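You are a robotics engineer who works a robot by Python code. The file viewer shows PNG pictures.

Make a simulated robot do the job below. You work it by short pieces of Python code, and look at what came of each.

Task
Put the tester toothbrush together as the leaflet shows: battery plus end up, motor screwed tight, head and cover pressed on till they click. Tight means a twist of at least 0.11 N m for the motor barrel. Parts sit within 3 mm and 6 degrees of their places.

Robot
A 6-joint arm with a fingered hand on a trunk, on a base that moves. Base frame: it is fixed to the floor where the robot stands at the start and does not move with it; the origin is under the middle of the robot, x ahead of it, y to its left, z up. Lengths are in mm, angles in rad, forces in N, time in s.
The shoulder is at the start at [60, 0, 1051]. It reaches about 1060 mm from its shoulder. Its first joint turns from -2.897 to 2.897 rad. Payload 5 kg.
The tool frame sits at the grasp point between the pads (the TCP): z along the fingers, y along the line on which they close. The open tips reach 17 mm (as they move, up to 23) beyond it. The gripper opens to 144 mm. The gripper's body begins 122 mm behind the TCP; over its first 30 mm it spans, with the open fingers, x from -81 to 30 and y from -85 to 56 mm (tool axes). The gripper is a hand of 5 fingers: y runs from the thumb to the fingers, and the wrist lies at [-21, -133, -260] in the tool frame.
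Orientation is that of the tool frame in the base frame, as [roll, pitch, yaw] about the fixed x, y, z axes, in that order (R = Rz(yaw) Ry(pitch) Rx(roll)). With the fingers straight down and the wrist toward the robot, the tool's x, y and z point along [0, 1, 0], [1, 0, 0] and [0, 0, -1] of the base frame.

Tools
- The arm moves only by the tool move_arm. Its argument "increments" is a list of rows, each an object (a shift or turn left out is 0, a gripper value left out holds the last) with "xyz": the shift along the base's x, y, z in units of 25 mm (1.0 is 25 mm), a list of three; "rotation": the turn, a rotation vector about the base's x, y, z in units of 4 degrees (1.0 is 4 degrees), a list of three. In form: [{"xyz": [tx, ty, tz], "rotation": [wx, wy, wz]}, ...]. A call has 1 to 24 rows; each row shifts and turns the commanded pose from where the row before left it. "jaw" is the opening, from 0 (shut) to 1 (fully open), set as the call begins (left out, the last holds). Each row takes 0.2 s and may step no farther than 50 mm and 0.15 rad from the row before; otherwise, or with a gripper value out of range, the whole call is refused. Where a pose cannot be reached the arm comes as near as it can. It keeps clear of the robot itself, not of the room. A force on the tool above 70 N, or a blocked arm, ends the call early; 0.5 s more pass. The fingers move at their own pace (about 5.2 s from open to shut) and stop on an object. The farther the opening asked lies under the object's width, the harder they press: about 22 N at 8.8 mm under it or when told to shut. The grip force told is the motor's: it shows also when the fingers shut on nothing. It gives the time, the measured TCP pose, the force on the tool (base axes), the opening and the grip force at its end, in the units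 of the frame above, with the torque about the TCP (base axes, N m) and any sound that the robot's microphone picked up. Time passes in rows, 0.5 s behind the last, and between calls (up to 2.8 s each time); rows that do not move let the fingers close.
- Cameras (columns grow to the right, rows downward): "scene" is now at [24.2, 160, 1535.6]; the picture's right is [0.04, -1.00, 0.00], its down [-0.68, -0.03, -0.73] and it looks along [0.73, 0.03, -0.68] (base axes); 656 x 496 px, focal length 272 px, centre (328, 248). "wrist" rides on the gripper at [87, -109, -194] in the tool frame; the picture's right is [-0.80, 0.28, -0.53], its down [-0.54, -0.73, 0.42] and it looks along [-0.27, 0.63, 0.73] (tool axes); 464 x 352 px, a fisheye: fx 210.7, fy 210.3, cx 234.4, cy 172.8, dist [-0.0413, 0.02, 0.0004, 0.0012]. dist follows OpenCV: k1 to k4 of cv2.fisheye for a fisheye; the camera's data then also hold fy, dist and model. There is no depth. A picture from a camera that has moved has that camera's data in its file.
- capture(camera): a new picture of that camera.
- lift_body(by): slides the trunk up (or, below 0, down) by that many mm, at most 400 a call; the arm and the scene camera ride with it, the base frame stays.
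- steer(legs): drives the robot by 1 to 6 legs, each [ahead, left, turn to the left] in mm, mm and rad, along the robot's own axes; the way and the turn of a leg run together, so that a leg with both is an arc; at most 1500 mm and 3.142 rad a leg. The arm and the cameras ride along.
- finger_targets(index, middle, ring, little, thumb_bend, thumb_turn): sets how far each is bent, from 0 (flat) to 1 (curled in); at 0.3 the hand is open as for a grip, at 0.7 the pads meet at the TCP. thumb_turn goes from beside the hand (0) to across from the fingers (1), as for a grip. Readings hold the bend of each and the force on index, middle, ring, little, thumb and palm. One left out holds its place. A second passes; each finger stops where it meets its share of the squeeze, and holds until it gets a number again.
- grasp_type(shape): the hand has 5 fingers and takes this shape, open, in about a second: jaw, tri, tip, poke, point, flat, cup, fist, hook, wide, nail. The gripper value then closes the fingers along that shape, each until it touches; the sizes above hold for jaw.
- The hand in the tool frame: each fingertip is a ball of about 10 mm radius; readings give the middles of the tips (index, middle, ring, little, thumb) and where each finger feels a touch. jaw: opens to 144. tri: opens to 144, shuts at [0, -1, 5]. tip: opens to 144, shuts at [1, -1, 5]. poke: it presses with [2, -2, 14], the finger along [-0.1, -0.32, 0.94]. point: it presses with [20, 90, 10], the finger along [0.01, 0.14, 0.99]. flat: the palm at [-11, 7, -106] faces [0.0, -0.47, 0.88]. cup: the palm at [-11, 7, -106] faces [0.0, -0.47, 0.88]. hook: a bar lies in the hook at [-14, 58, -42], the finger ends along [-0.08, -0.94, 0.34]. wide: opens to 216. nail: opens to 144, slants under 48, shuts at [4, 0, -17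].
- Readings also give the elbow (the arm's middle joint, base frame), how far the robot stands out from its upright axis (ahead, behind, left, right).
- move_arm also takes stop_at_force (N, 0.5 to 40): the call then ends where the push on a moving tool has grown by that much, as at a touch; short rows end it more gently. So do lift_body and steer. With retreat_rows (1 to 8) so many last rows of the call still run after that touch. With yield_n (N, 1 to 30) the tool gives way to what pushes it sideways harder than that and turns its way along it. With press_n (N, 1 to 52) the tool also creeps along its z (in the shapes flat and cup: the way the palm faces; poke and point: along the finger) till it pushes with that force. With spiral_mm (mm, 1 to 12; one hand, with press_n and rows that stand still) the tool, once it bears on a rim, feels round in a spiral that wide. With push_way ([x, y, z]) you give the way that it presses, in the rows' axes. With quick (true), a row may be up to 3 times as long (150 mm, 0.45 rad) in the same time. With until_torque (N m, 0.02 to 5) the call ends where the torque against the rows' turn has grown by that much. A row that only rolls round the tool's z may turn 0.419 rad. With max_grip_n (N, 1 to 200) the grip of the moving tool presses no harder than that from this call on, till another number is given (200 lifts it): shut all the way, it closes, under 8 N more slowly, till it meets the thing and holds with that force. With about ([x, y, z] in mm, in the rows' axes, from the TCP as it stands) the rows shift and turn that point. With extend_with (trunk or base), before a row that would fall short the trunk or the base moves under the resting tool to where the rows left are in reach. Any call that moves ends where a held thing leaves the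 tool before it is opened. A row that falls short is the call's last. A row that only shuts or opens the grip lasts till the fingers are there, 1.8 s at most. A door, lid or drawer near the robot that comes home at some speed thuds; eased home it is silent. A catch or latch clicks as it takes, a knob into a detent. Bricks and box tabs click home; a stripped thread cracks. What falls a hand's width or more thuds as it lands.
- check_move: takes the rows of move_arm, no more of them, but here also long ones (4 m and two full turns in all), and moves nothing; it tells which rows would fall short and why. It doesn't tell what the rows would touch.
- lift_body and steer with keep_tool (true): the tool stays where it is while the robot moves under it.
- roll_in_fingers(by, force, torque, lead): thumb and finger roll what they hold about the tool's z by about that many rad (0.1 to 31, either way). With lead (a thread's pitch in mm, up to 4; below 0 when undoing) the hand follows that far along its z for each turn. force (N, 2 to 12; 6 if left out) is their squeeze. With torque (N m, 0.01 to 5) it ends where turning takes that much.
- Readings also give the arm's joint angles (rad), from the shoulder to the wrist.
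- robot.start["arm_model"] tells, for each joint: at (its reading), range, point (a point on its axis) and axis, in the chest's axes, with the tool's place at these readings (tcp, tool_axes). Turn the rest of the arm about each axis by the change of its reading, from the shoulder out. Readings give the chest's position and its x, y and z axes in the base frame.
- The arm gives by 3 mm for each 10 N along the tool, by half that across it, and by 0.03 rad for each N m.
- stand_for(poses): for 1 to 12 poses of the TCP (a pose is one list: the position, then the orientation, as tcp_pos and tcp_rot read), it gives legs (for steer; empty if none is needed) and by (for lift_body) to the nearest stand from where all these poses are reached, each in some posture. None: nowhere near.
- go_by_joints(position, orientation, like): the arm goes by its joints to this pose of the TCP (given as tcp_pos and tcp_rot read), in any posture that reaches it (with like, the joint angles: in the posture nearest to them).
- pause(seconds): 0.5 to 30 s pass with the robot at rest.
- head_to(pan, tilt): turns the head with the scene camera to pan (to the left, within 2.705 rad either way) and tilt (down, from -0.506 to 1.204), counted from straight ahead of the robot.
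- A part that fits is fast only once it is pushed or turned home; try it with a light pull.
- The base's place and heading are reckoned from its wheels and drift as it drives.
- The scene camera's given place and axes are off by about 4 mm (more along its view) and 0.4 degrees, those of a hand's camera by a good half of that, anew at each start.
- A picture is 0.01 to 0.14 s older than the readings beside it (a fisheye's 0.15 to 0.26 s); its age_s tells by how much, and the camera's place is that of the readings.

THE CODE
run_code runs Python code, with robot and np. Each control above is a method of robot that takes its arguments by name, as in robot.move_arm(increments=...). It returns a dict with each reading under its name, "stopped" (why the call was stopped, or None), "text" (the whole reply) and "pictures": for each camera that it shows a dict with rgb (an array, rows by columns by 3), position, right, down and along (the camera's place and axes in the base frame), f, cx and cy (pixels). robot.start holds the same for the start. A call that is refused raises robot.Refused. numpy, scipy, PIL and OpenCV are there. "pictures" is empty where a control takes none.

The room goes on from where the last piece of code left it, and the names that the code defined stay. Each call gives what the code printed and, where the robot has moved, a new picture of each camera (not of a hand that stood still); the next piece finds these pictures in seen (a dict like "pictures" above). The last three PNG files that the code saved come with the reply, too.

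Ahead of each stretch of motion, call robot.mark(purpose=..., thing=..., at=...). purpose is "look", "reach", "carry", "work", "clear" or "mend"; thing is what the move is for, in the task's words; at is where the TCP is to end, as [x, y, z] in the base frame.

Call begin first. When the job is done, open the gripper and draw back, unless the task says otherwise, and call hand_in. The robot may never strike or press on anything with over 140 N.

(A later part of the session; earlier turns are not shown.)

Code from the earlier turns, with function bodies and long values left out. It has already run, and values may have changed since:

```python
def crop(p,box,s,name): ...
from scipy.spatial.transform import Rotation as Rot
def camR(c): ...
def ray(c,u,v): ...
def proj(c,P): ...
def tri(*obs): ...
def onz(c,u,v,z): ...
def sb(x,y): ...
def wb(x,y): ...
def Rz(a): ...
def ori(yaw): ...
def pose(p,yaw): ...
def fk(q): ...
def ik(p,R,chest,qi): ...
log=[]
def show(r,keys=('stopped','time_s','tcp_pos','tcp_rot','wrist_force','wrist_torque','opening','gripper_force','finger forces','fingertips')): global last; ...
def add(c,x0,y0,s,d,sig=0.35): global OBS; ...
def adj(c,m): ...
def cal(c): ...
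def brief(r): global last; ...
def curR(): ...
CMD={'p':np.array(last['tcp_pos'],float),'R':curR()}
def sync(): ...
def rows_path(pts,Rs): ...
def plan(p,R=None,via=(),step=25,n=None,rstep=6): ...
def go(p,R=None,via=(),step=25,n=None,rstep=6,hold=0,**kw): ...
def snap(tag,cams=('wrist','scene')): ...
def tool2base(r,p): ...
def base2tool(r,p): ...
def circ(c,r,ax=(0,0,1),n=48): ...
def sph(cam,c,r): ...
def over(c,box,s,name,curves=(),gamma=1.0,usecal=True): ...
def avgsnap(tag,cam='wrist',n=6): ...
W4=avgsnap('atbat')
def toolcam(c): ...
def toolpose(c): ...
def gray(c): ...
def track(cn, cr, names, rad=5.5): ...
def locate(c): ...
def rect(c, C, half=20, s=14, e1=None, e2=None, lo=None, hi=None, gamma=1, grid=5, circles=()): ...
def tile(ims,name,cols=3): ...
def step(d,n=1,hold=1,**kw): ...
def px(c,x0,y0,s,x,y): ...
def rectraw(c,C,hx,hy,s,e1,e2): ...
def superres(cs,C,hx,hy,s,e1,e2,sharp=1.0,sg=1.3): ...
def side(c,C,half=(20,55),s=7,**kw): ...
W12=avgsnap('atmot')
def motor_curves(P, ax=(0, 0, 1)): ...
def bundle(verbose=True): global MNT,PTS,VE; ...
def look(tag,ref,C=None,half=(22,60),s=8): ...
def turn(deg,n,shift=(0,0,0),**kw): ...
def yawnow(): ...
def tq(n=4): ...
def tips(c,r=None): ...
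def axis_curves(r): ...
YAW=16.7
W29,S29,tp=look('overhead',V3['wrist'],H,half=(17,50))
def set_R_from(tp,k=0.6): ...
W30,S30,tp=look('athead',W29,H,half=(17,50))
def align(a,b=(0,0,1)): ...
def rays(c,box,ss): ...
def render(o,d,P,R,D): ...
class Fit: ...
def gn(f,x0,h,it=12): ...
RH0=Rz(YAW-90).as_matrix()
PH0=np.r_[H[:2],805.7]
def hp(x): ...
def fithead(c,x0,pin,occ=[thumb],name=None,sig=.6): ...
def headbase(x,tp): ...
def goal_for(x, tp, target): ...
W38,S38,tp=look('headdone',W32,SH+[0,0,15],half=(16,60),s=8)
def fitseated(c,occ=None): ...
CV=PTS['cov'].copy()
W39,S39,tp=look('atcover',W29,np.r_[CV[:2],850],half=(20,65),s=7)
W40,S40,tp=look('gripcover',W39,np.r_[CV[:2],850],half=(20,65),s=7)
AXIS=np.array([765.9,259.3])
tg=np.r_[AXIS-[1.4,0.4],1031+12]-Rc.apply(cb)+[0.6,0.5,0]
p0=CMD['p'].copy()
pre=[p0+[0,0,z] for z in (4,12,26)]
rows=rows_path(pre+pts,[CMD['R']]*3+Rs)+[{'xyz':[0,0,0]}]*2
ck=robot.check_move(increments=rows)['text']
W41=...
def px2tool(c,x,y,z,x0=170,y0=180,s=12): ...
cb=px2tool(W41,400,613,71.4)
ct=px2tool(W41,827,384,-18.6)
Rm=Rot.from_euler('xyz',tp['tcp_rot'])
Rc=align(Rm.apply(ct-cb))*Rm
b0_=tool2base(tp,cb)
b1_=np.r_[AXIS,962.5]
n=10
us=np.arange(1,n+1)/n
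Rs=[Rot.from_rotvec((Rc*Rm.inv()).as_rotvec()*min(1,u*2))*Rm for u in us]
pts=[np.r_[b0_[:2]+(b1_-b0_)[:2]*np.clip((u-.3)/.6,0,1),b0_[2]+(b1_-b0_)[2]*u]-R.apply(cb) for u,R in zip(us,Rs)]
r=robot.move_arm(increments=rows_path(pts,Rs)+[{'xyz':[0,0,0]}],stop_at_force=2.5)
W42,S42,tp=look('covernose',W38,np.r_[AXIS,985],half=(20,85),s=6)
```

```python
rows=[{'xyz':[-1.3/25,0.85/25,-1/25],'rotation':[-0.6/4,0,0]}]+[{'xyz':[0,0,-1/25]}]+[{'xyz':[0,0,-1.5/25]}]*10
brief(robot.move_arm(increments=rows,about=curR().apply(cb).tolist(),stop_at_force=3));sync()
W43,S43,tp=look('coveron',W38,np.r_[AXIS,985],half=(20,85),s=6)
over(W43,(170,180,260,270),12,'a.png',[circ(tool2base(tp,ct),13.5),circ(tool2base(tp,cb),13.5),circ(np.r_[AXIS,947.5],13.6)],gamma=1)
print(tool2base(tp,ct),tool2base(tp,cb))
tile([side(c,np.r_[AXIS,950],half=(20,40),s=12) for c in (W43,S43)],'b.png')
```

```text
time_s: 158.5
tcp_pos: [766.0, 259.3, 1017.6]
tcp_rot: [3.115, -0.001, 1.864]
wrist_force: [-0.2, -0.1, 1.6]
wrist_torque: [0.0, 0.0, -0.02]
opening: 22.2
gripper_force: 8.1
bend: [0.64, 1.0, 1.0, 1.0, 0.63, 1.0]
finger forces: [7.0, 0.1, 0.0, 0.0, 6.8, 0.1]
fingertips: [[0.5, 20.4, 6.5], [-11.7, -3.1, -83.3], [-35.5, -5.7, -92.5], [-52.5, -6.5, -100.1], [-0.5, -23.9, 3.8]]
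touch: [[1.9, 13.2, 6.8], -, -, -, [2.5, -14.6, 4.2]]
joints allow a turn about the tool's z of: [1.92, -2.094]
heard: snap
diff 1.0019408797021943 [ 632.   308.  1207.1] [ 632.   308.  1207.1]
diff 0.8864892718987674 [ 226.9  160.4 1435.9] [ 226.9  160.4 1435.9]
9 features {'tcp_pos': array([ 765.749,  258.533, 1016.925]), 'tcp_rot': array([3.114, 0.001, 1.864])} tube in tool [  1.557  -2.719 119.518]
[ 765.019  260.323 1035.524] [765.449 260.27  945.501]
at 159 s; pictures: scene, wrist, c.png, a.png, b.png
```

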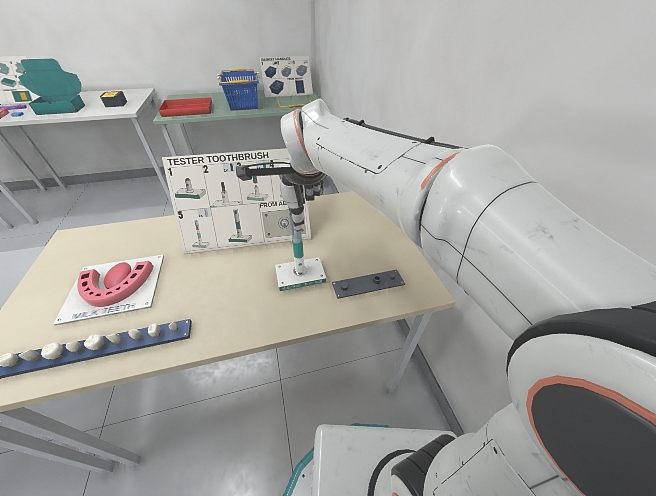

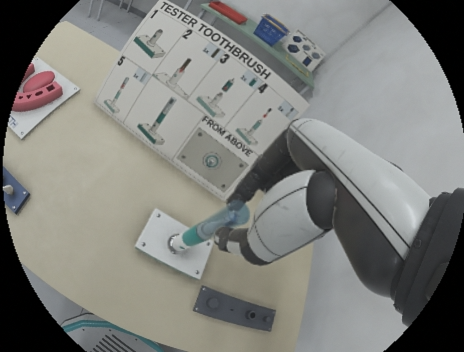

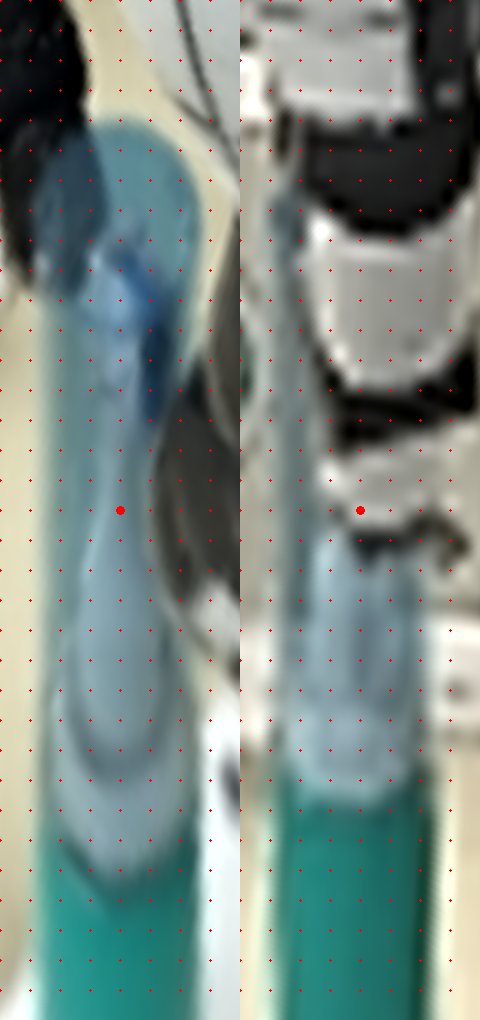

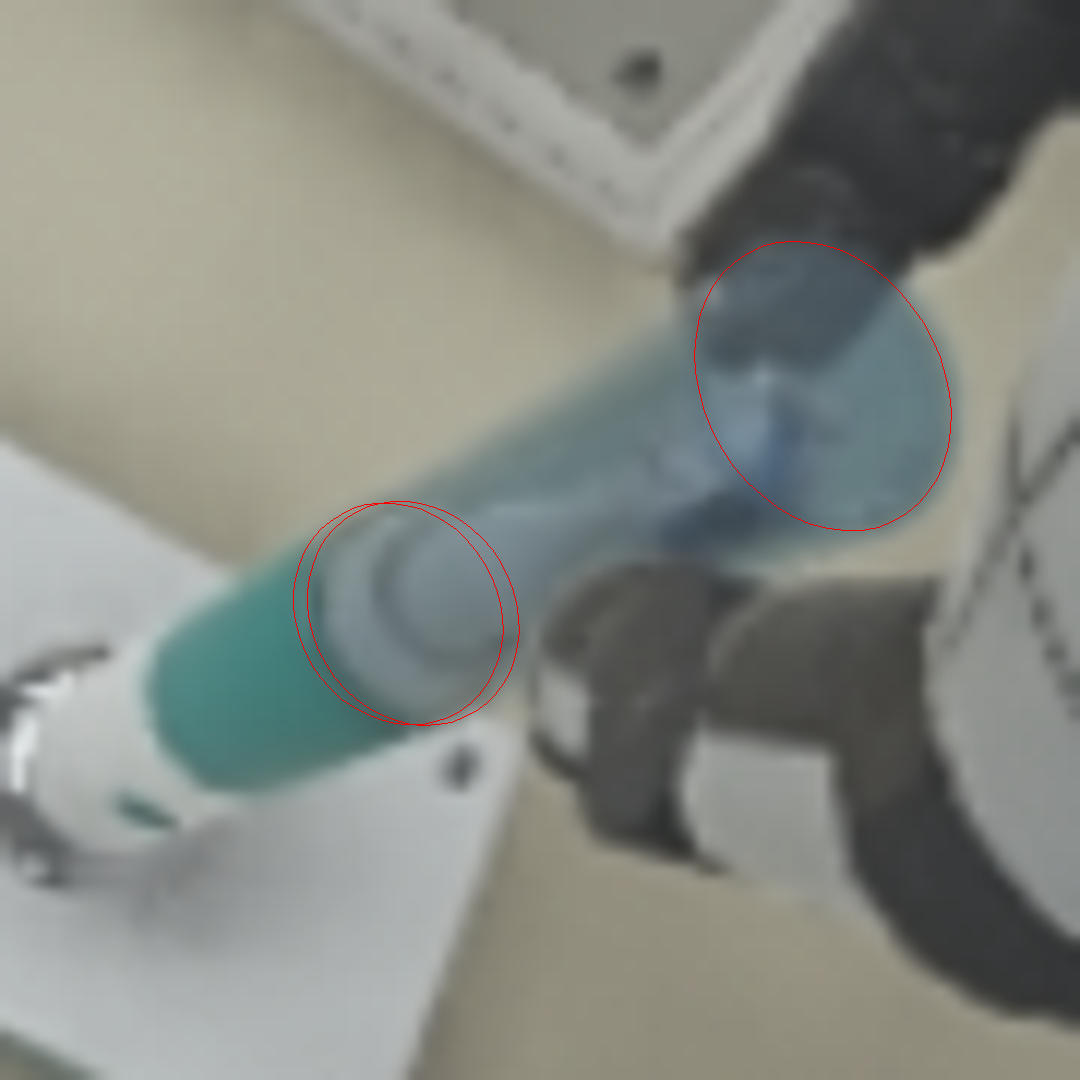

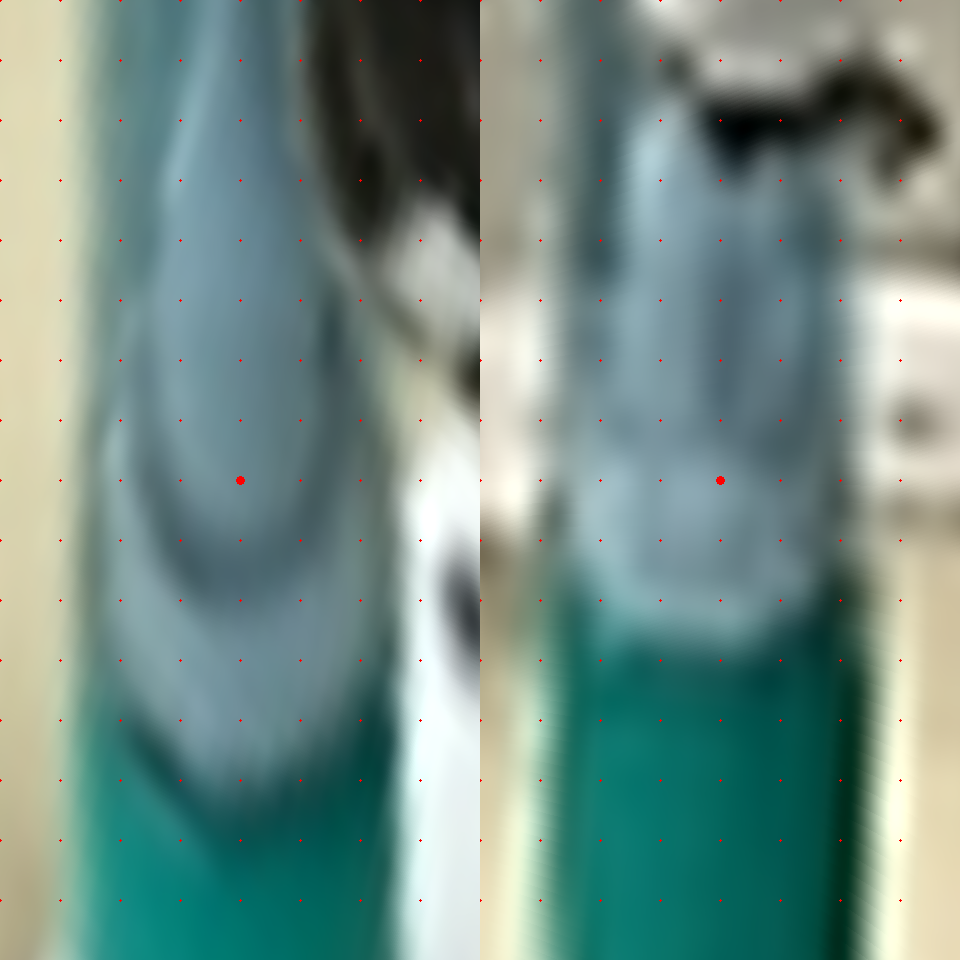

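```python
robot.mark(purpose='work',thing='cover',at=[766,259,1017])
rows=[{'xyz':[0,0,-1.2/25]}]*4+[{'xyz':[0,0,0]}]*2
brief(robot.move_arm(increments=rows,stop_at_force=9));sync()
W44,S44,tp=look('coverpress',W38)
```

```text
time_s: 159.9
tcp_pos: [765.4, 258.0, 1015.4]
tcp_rot: [3.111, 0.001, 1.863]
wrist_force: [0.0, -2.4, 5.6]
mean force: [0.78, -1.99, 6.84]
wrist_torque: [0.01, -0.01, -0.06]
opening: 24.6
gripper_force: 14.8
bend: [0.64, 1.0, 1.0, 1.0, 0.63, 1.0]
finger forces: [14.6, 0.1, 0.0, 0.1, 14.1, 0.0]
fingertips: [[1.3, 20.1, 5.3], [-11.7, -3.1, -83.3], [-35.5, -5.7, -92.5], [-52.5, -6.5, -100.1], [-1.3, -23.2, 2.3]]
touch: [[1.8, 13.1, 5.4], -, -, -, [2.3, -13.6, 3.5]]
joints allow a turn about the tool's z of: [2.094, -2.094]
diff 13.779541780956112 [ 631.6  309.4 1204.5] [ 631.6  309.4 1204.5]
diff 0.8903555681222135 [ 226.6  160.1 1436. ] [ 226.6  160.1 1436. ]
9 features {'tcp_pos': array([ 765.715,  258.387, 1014.597]), 'tcp_rot': array([3.113, 0.001, 1.861])} tube in tool [  1.667  -2.713 117.19 ]
at 160 s; pictures: scene, wrist
```

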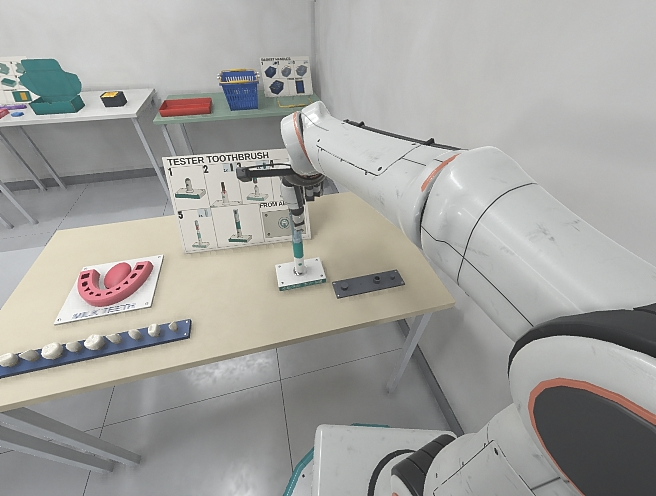

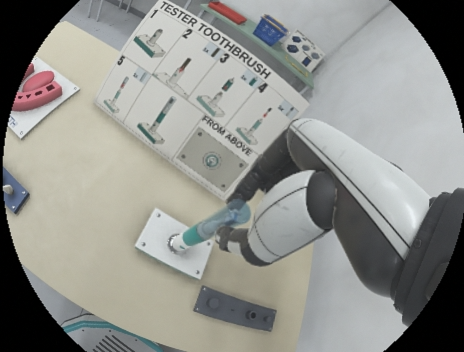

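```python
rows=[{'xyz':[0,0,1.8/25]}]*4+[{'xyz':[0,0,0]}]*3
brief(robot.move_arm(increments=rows));sync()
W45,S45,tp=look('coverpull',W38)
tile([side(c,np.r_[AXIS,985],half=(20,85),s=6) for c in (W43,W44,W45,S45)],'c.png',4)
```

```text
time_s: 161.4
tcp_pos: [765.3, 259.1, 1016.7]
tcp_rot: [3.114, 0.002, 1.865]
wrist_force: [2.0, -1.8, -3.5]
mean force: [1.52, -2.01, -3.16]
wrist_torque: [-0.02, -0.02, -0.04]
opening: 24.2
gripper_force: 14.9
bend: [0.64, 1.0, 1.0, 1.0, 0.63, 1.0]
finger forces: [13.8, 0.1, 0.0, 0.0, 12.8, 0.0]
fingertips: [[1.3, 20.1, 5.3], [-11.7, -3.1, -83.3], [-35.5, -5.7, -92.5], [-52.5, -6.5, -100.1], [0.3, -23.0, 4.0]]
touch: [[2.4, 12.5, 5.4], -, -, -, [2.2, -15.0, 4.1]]
joints allow a turn about the tool's z of: [1.92, -2.094]
diff 9.035495036572623 [ 632.1  309.  1207. ] [ 632.1  309.  1207. ]
diff 0.8869195433385786 [ 227.4  160.4 1435.9] [ 227.4  160.4 1435.9]
9 features {'tcp_pos': array([ 765.266,  258.293, 1016.397]), 'tcp_rot': array([3.116, 0.003, 1.863])} tube in tool [  1.877  -1.87  119.007]
at 161 s; pictures: scene, wrist, c.png
```

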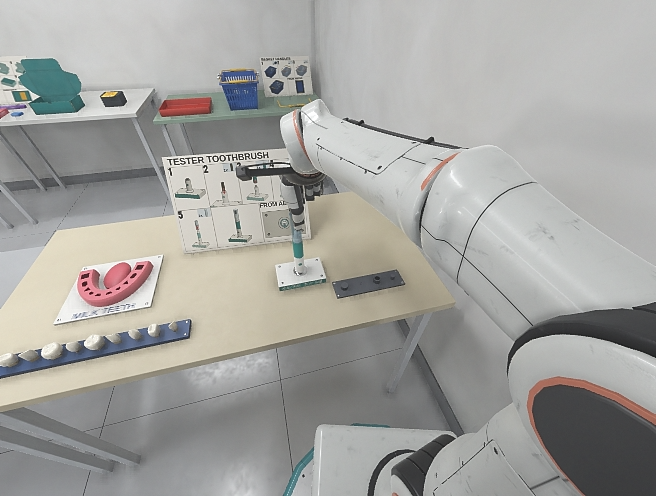

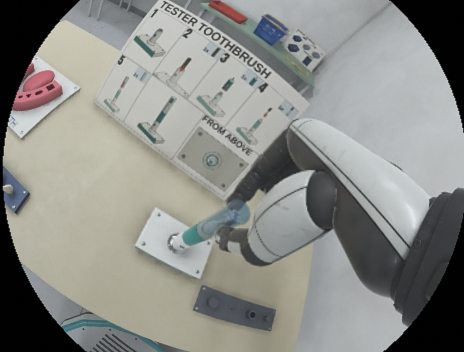

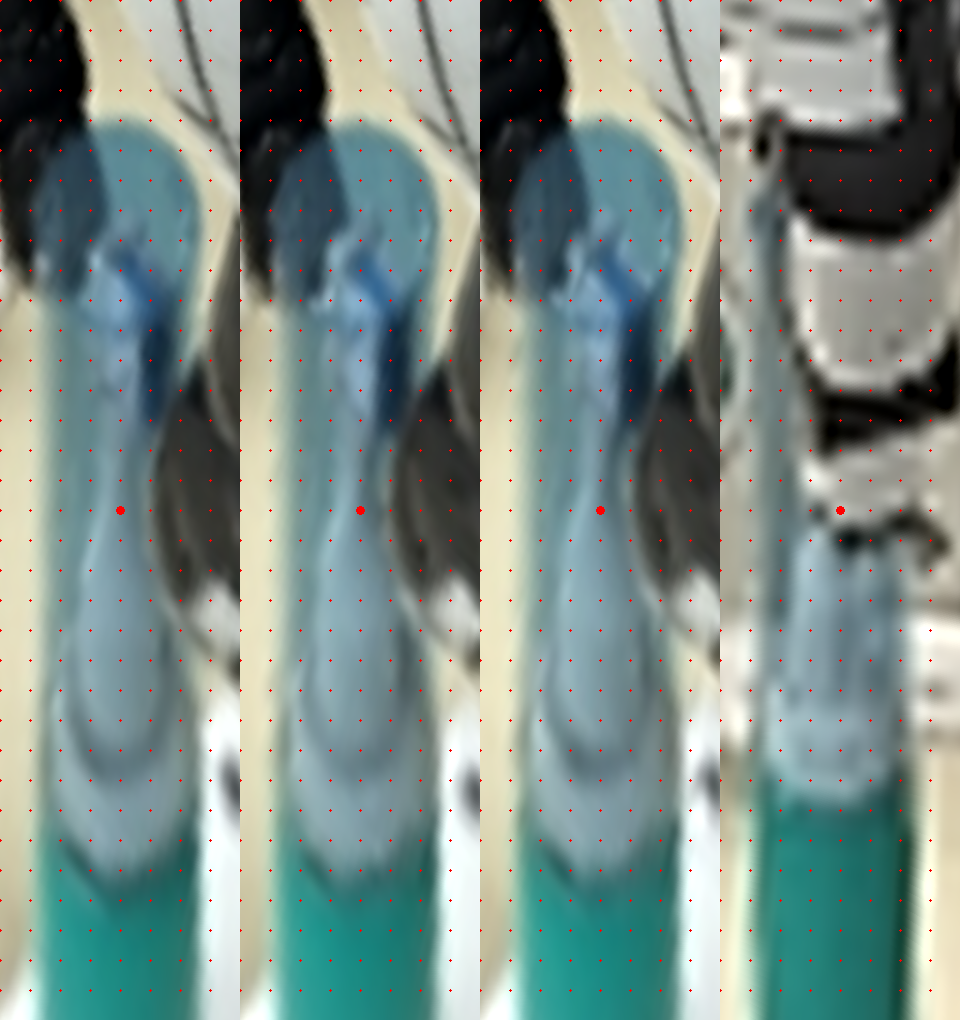

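```python
p0=CMD['p'].copy();tg=np.array([650,150,1100.])
robot.mark(purpose='clear',thing='cover',at=tg.tolist())
pre=[p0+[0.2,-0.3,z] for z in (-2,-2.2,-2.2,0,8)]
CMD['p']=pre[-1];pts,Rs=plan(tg,ori(YAW),[p0+[0,0,70],p0+[0,0,100],p0+[-30,-30,100]],n=13);CMD['p']=p0
print(np.array(pts))
brief(robot.move_arm(increments=rows_path(pre+pts,[CMD['R']]*5+Rs)+[{'xyz':[0,0,0]}],jaw=1.0));CMD['p']=tg;CMD['R']=ori(YAW)
W46,S46,tp=look('final',W29,np.r_[AXIS,935],half=(30,125),s=4)
over(S46,(255,195,415,310),7,'a.png')
```

```text
[[ 765.458  258.839 1034.95 ]
 [ 765.296  258.774 1048.361]
 [ 764.593  258.184 1064.628]
 [ 761.943  255.682 1082.962]
 [ 753.648  247.69  1099.651]
 [ 739.25   233.873 1107.777]
 [ 723.306  218.69  1109.731]
 [ 707.522  203.762 1109.1  ]
 [ 692.581  189.708 1107.39 ]
 [ 678.99   176.983 1105.311]
 [ 667.169  165.956 1103.251]
 [ 657.439  156.904 1101.438]
 [ 650.     150.    1100.   ]]
time_s: 165.6
tcp_pos: [649.8, 150.7, 1102.6]
tcp_rot: [-3.139, -0.005, 1.863]
wrist_force: [0.2, -1.4, 0.3]
wrist_torque: [-0.02, 0.0, 0.0]
opening: 134.7
gripper_force: 0.0
bend: [0.32, 0.93, 0.95, 0.96, 0.33, 0.97]
finger forces: [0.1, 0.0, 0.0, 0.1, 0.1, 0.0]
fingertips: [[1.7, 77.4, 5.1], [-11.3, -5.2, -67.2], [-37.1, -10.7, -79.3], [-51.5, -11.6, -88.9], [0.1, -83.7, 3.1]]
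joints allow a turn about the tool's z of: [1.92, -1.92]
diff 8.351564540882968 [ 521.   200.2 1296.2] [ 521.1  200.2 1296.3]
diff 1.0327375098347757 [ 226.3  160.1 1435.9] [ 226.3  160.1 1435.9]
9 features {'tcp_pos': array([ 649.585,  149.494, 1102.363]), 'tcp_rot': array([-3.139, -0.005,  1.863])} tube in tool [ 71.436 143.778 204.931]
at 166 s; pictures: scene, wrist, c.png, a.png
```

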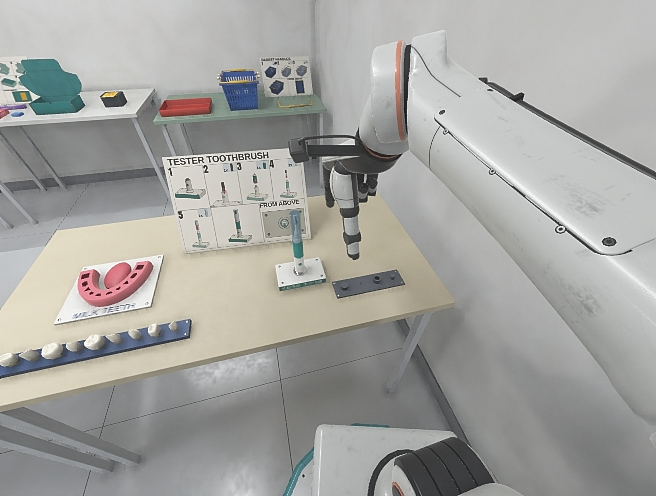

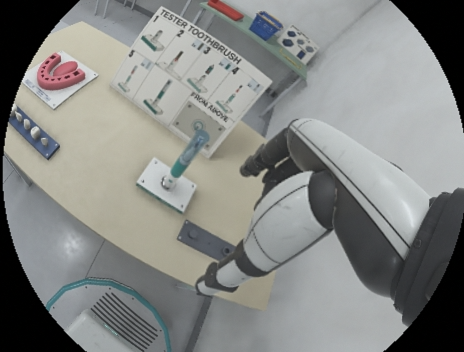

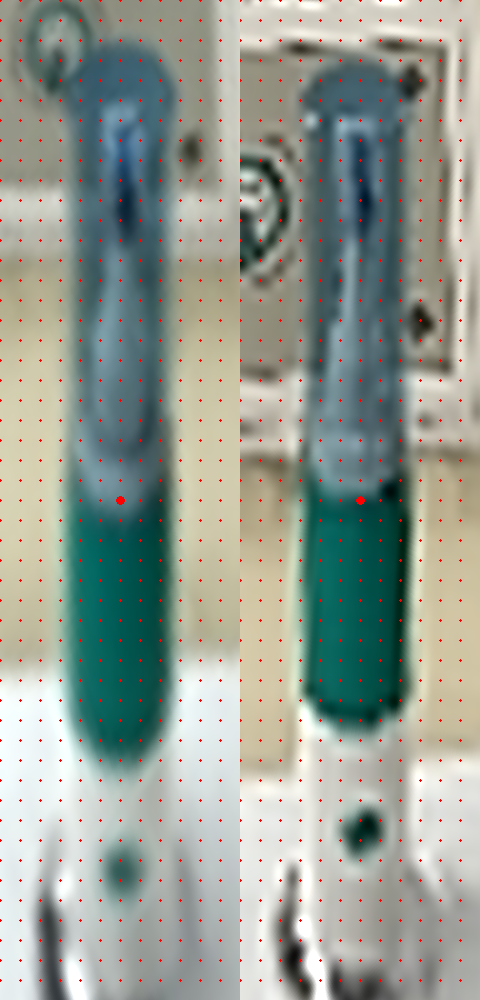

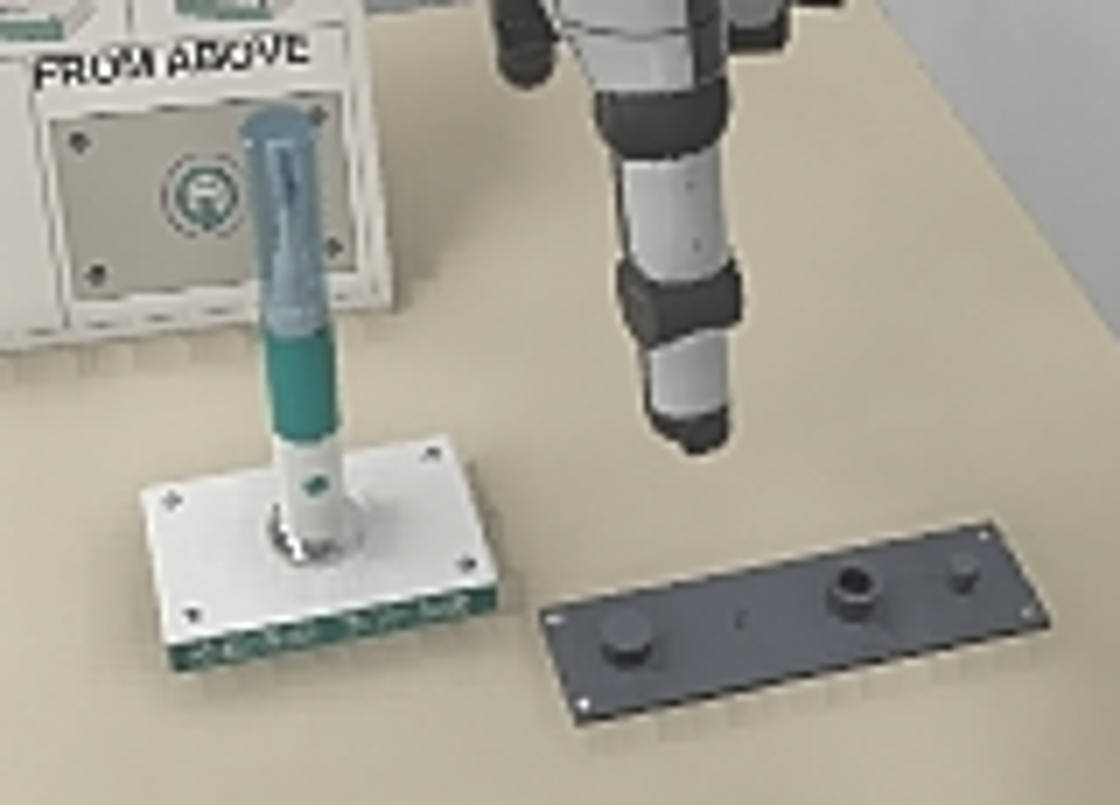

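```python
def yawfit(c,P0):
    dv=P0+[0,0,40]-cal(c)['position'];B=np.linalg.svd(dv[None])[2][1:];h=np.r_[dv[:2],0];h/=np.linalg.norm(h)
    g=lambda x:(P0+x[:2]@B,(Rot.from_rotvec(np.radians(x[2])*h)*Rz(x[3])).as_matrix()@RH0);out=[]
    for y in (-5,8):
        x=np.array([0,0,0,y],float);ft=Fit(c,cal(c),*g(x))
        for k in range(3):
            x,e,sd=gn(lambda x:ft.res(*g(x)),x,[.3,.3,.5,2.5],8);ft.setbg(*g(x))
        out.append((round(x[2],2),round(x[3],1),round(e,1)))
    print(c['tag'],np.array(out).tolist())
print('in rack')
for c in (W30,W29,W4,W12): yawfit(c,PH0)
print('on the brush')
for c in (W38,W39,W40): yawfit(c,np.r_[AXIS,956.5])
print([r['heard'] for r in log if 'heard' in r])
```

```text
in rack
athead [[-0.04, 2.3, 6.7], [-0.05, 2.3, 6.7]]
overhead [[-0.5, -0.7, 6.1], [-0.5, -0.3, 6.1]]
atbat [[0.2, -0.4, 6.0], [0.26, -0.8, 6.0]]
atmot [[0.45, 0.6, 6.3], [0.44, 0.7, 6.3]]
on the brush
headdone [[0.21, 1.9, 4.5], [-0.02, 2.7, 4.5]]
atcover [[0.94, 2.4, 10.4], [0.84, 2.9, 10.4]]
gripcover [[1.54, -2.1, 10.6], [1.71, -2.5, 10.7]]
['snap', 'snap']
at 166 s; pictures: none, as the robot has not moved
```

Request:
hand_in()

```text
Handed in.
```

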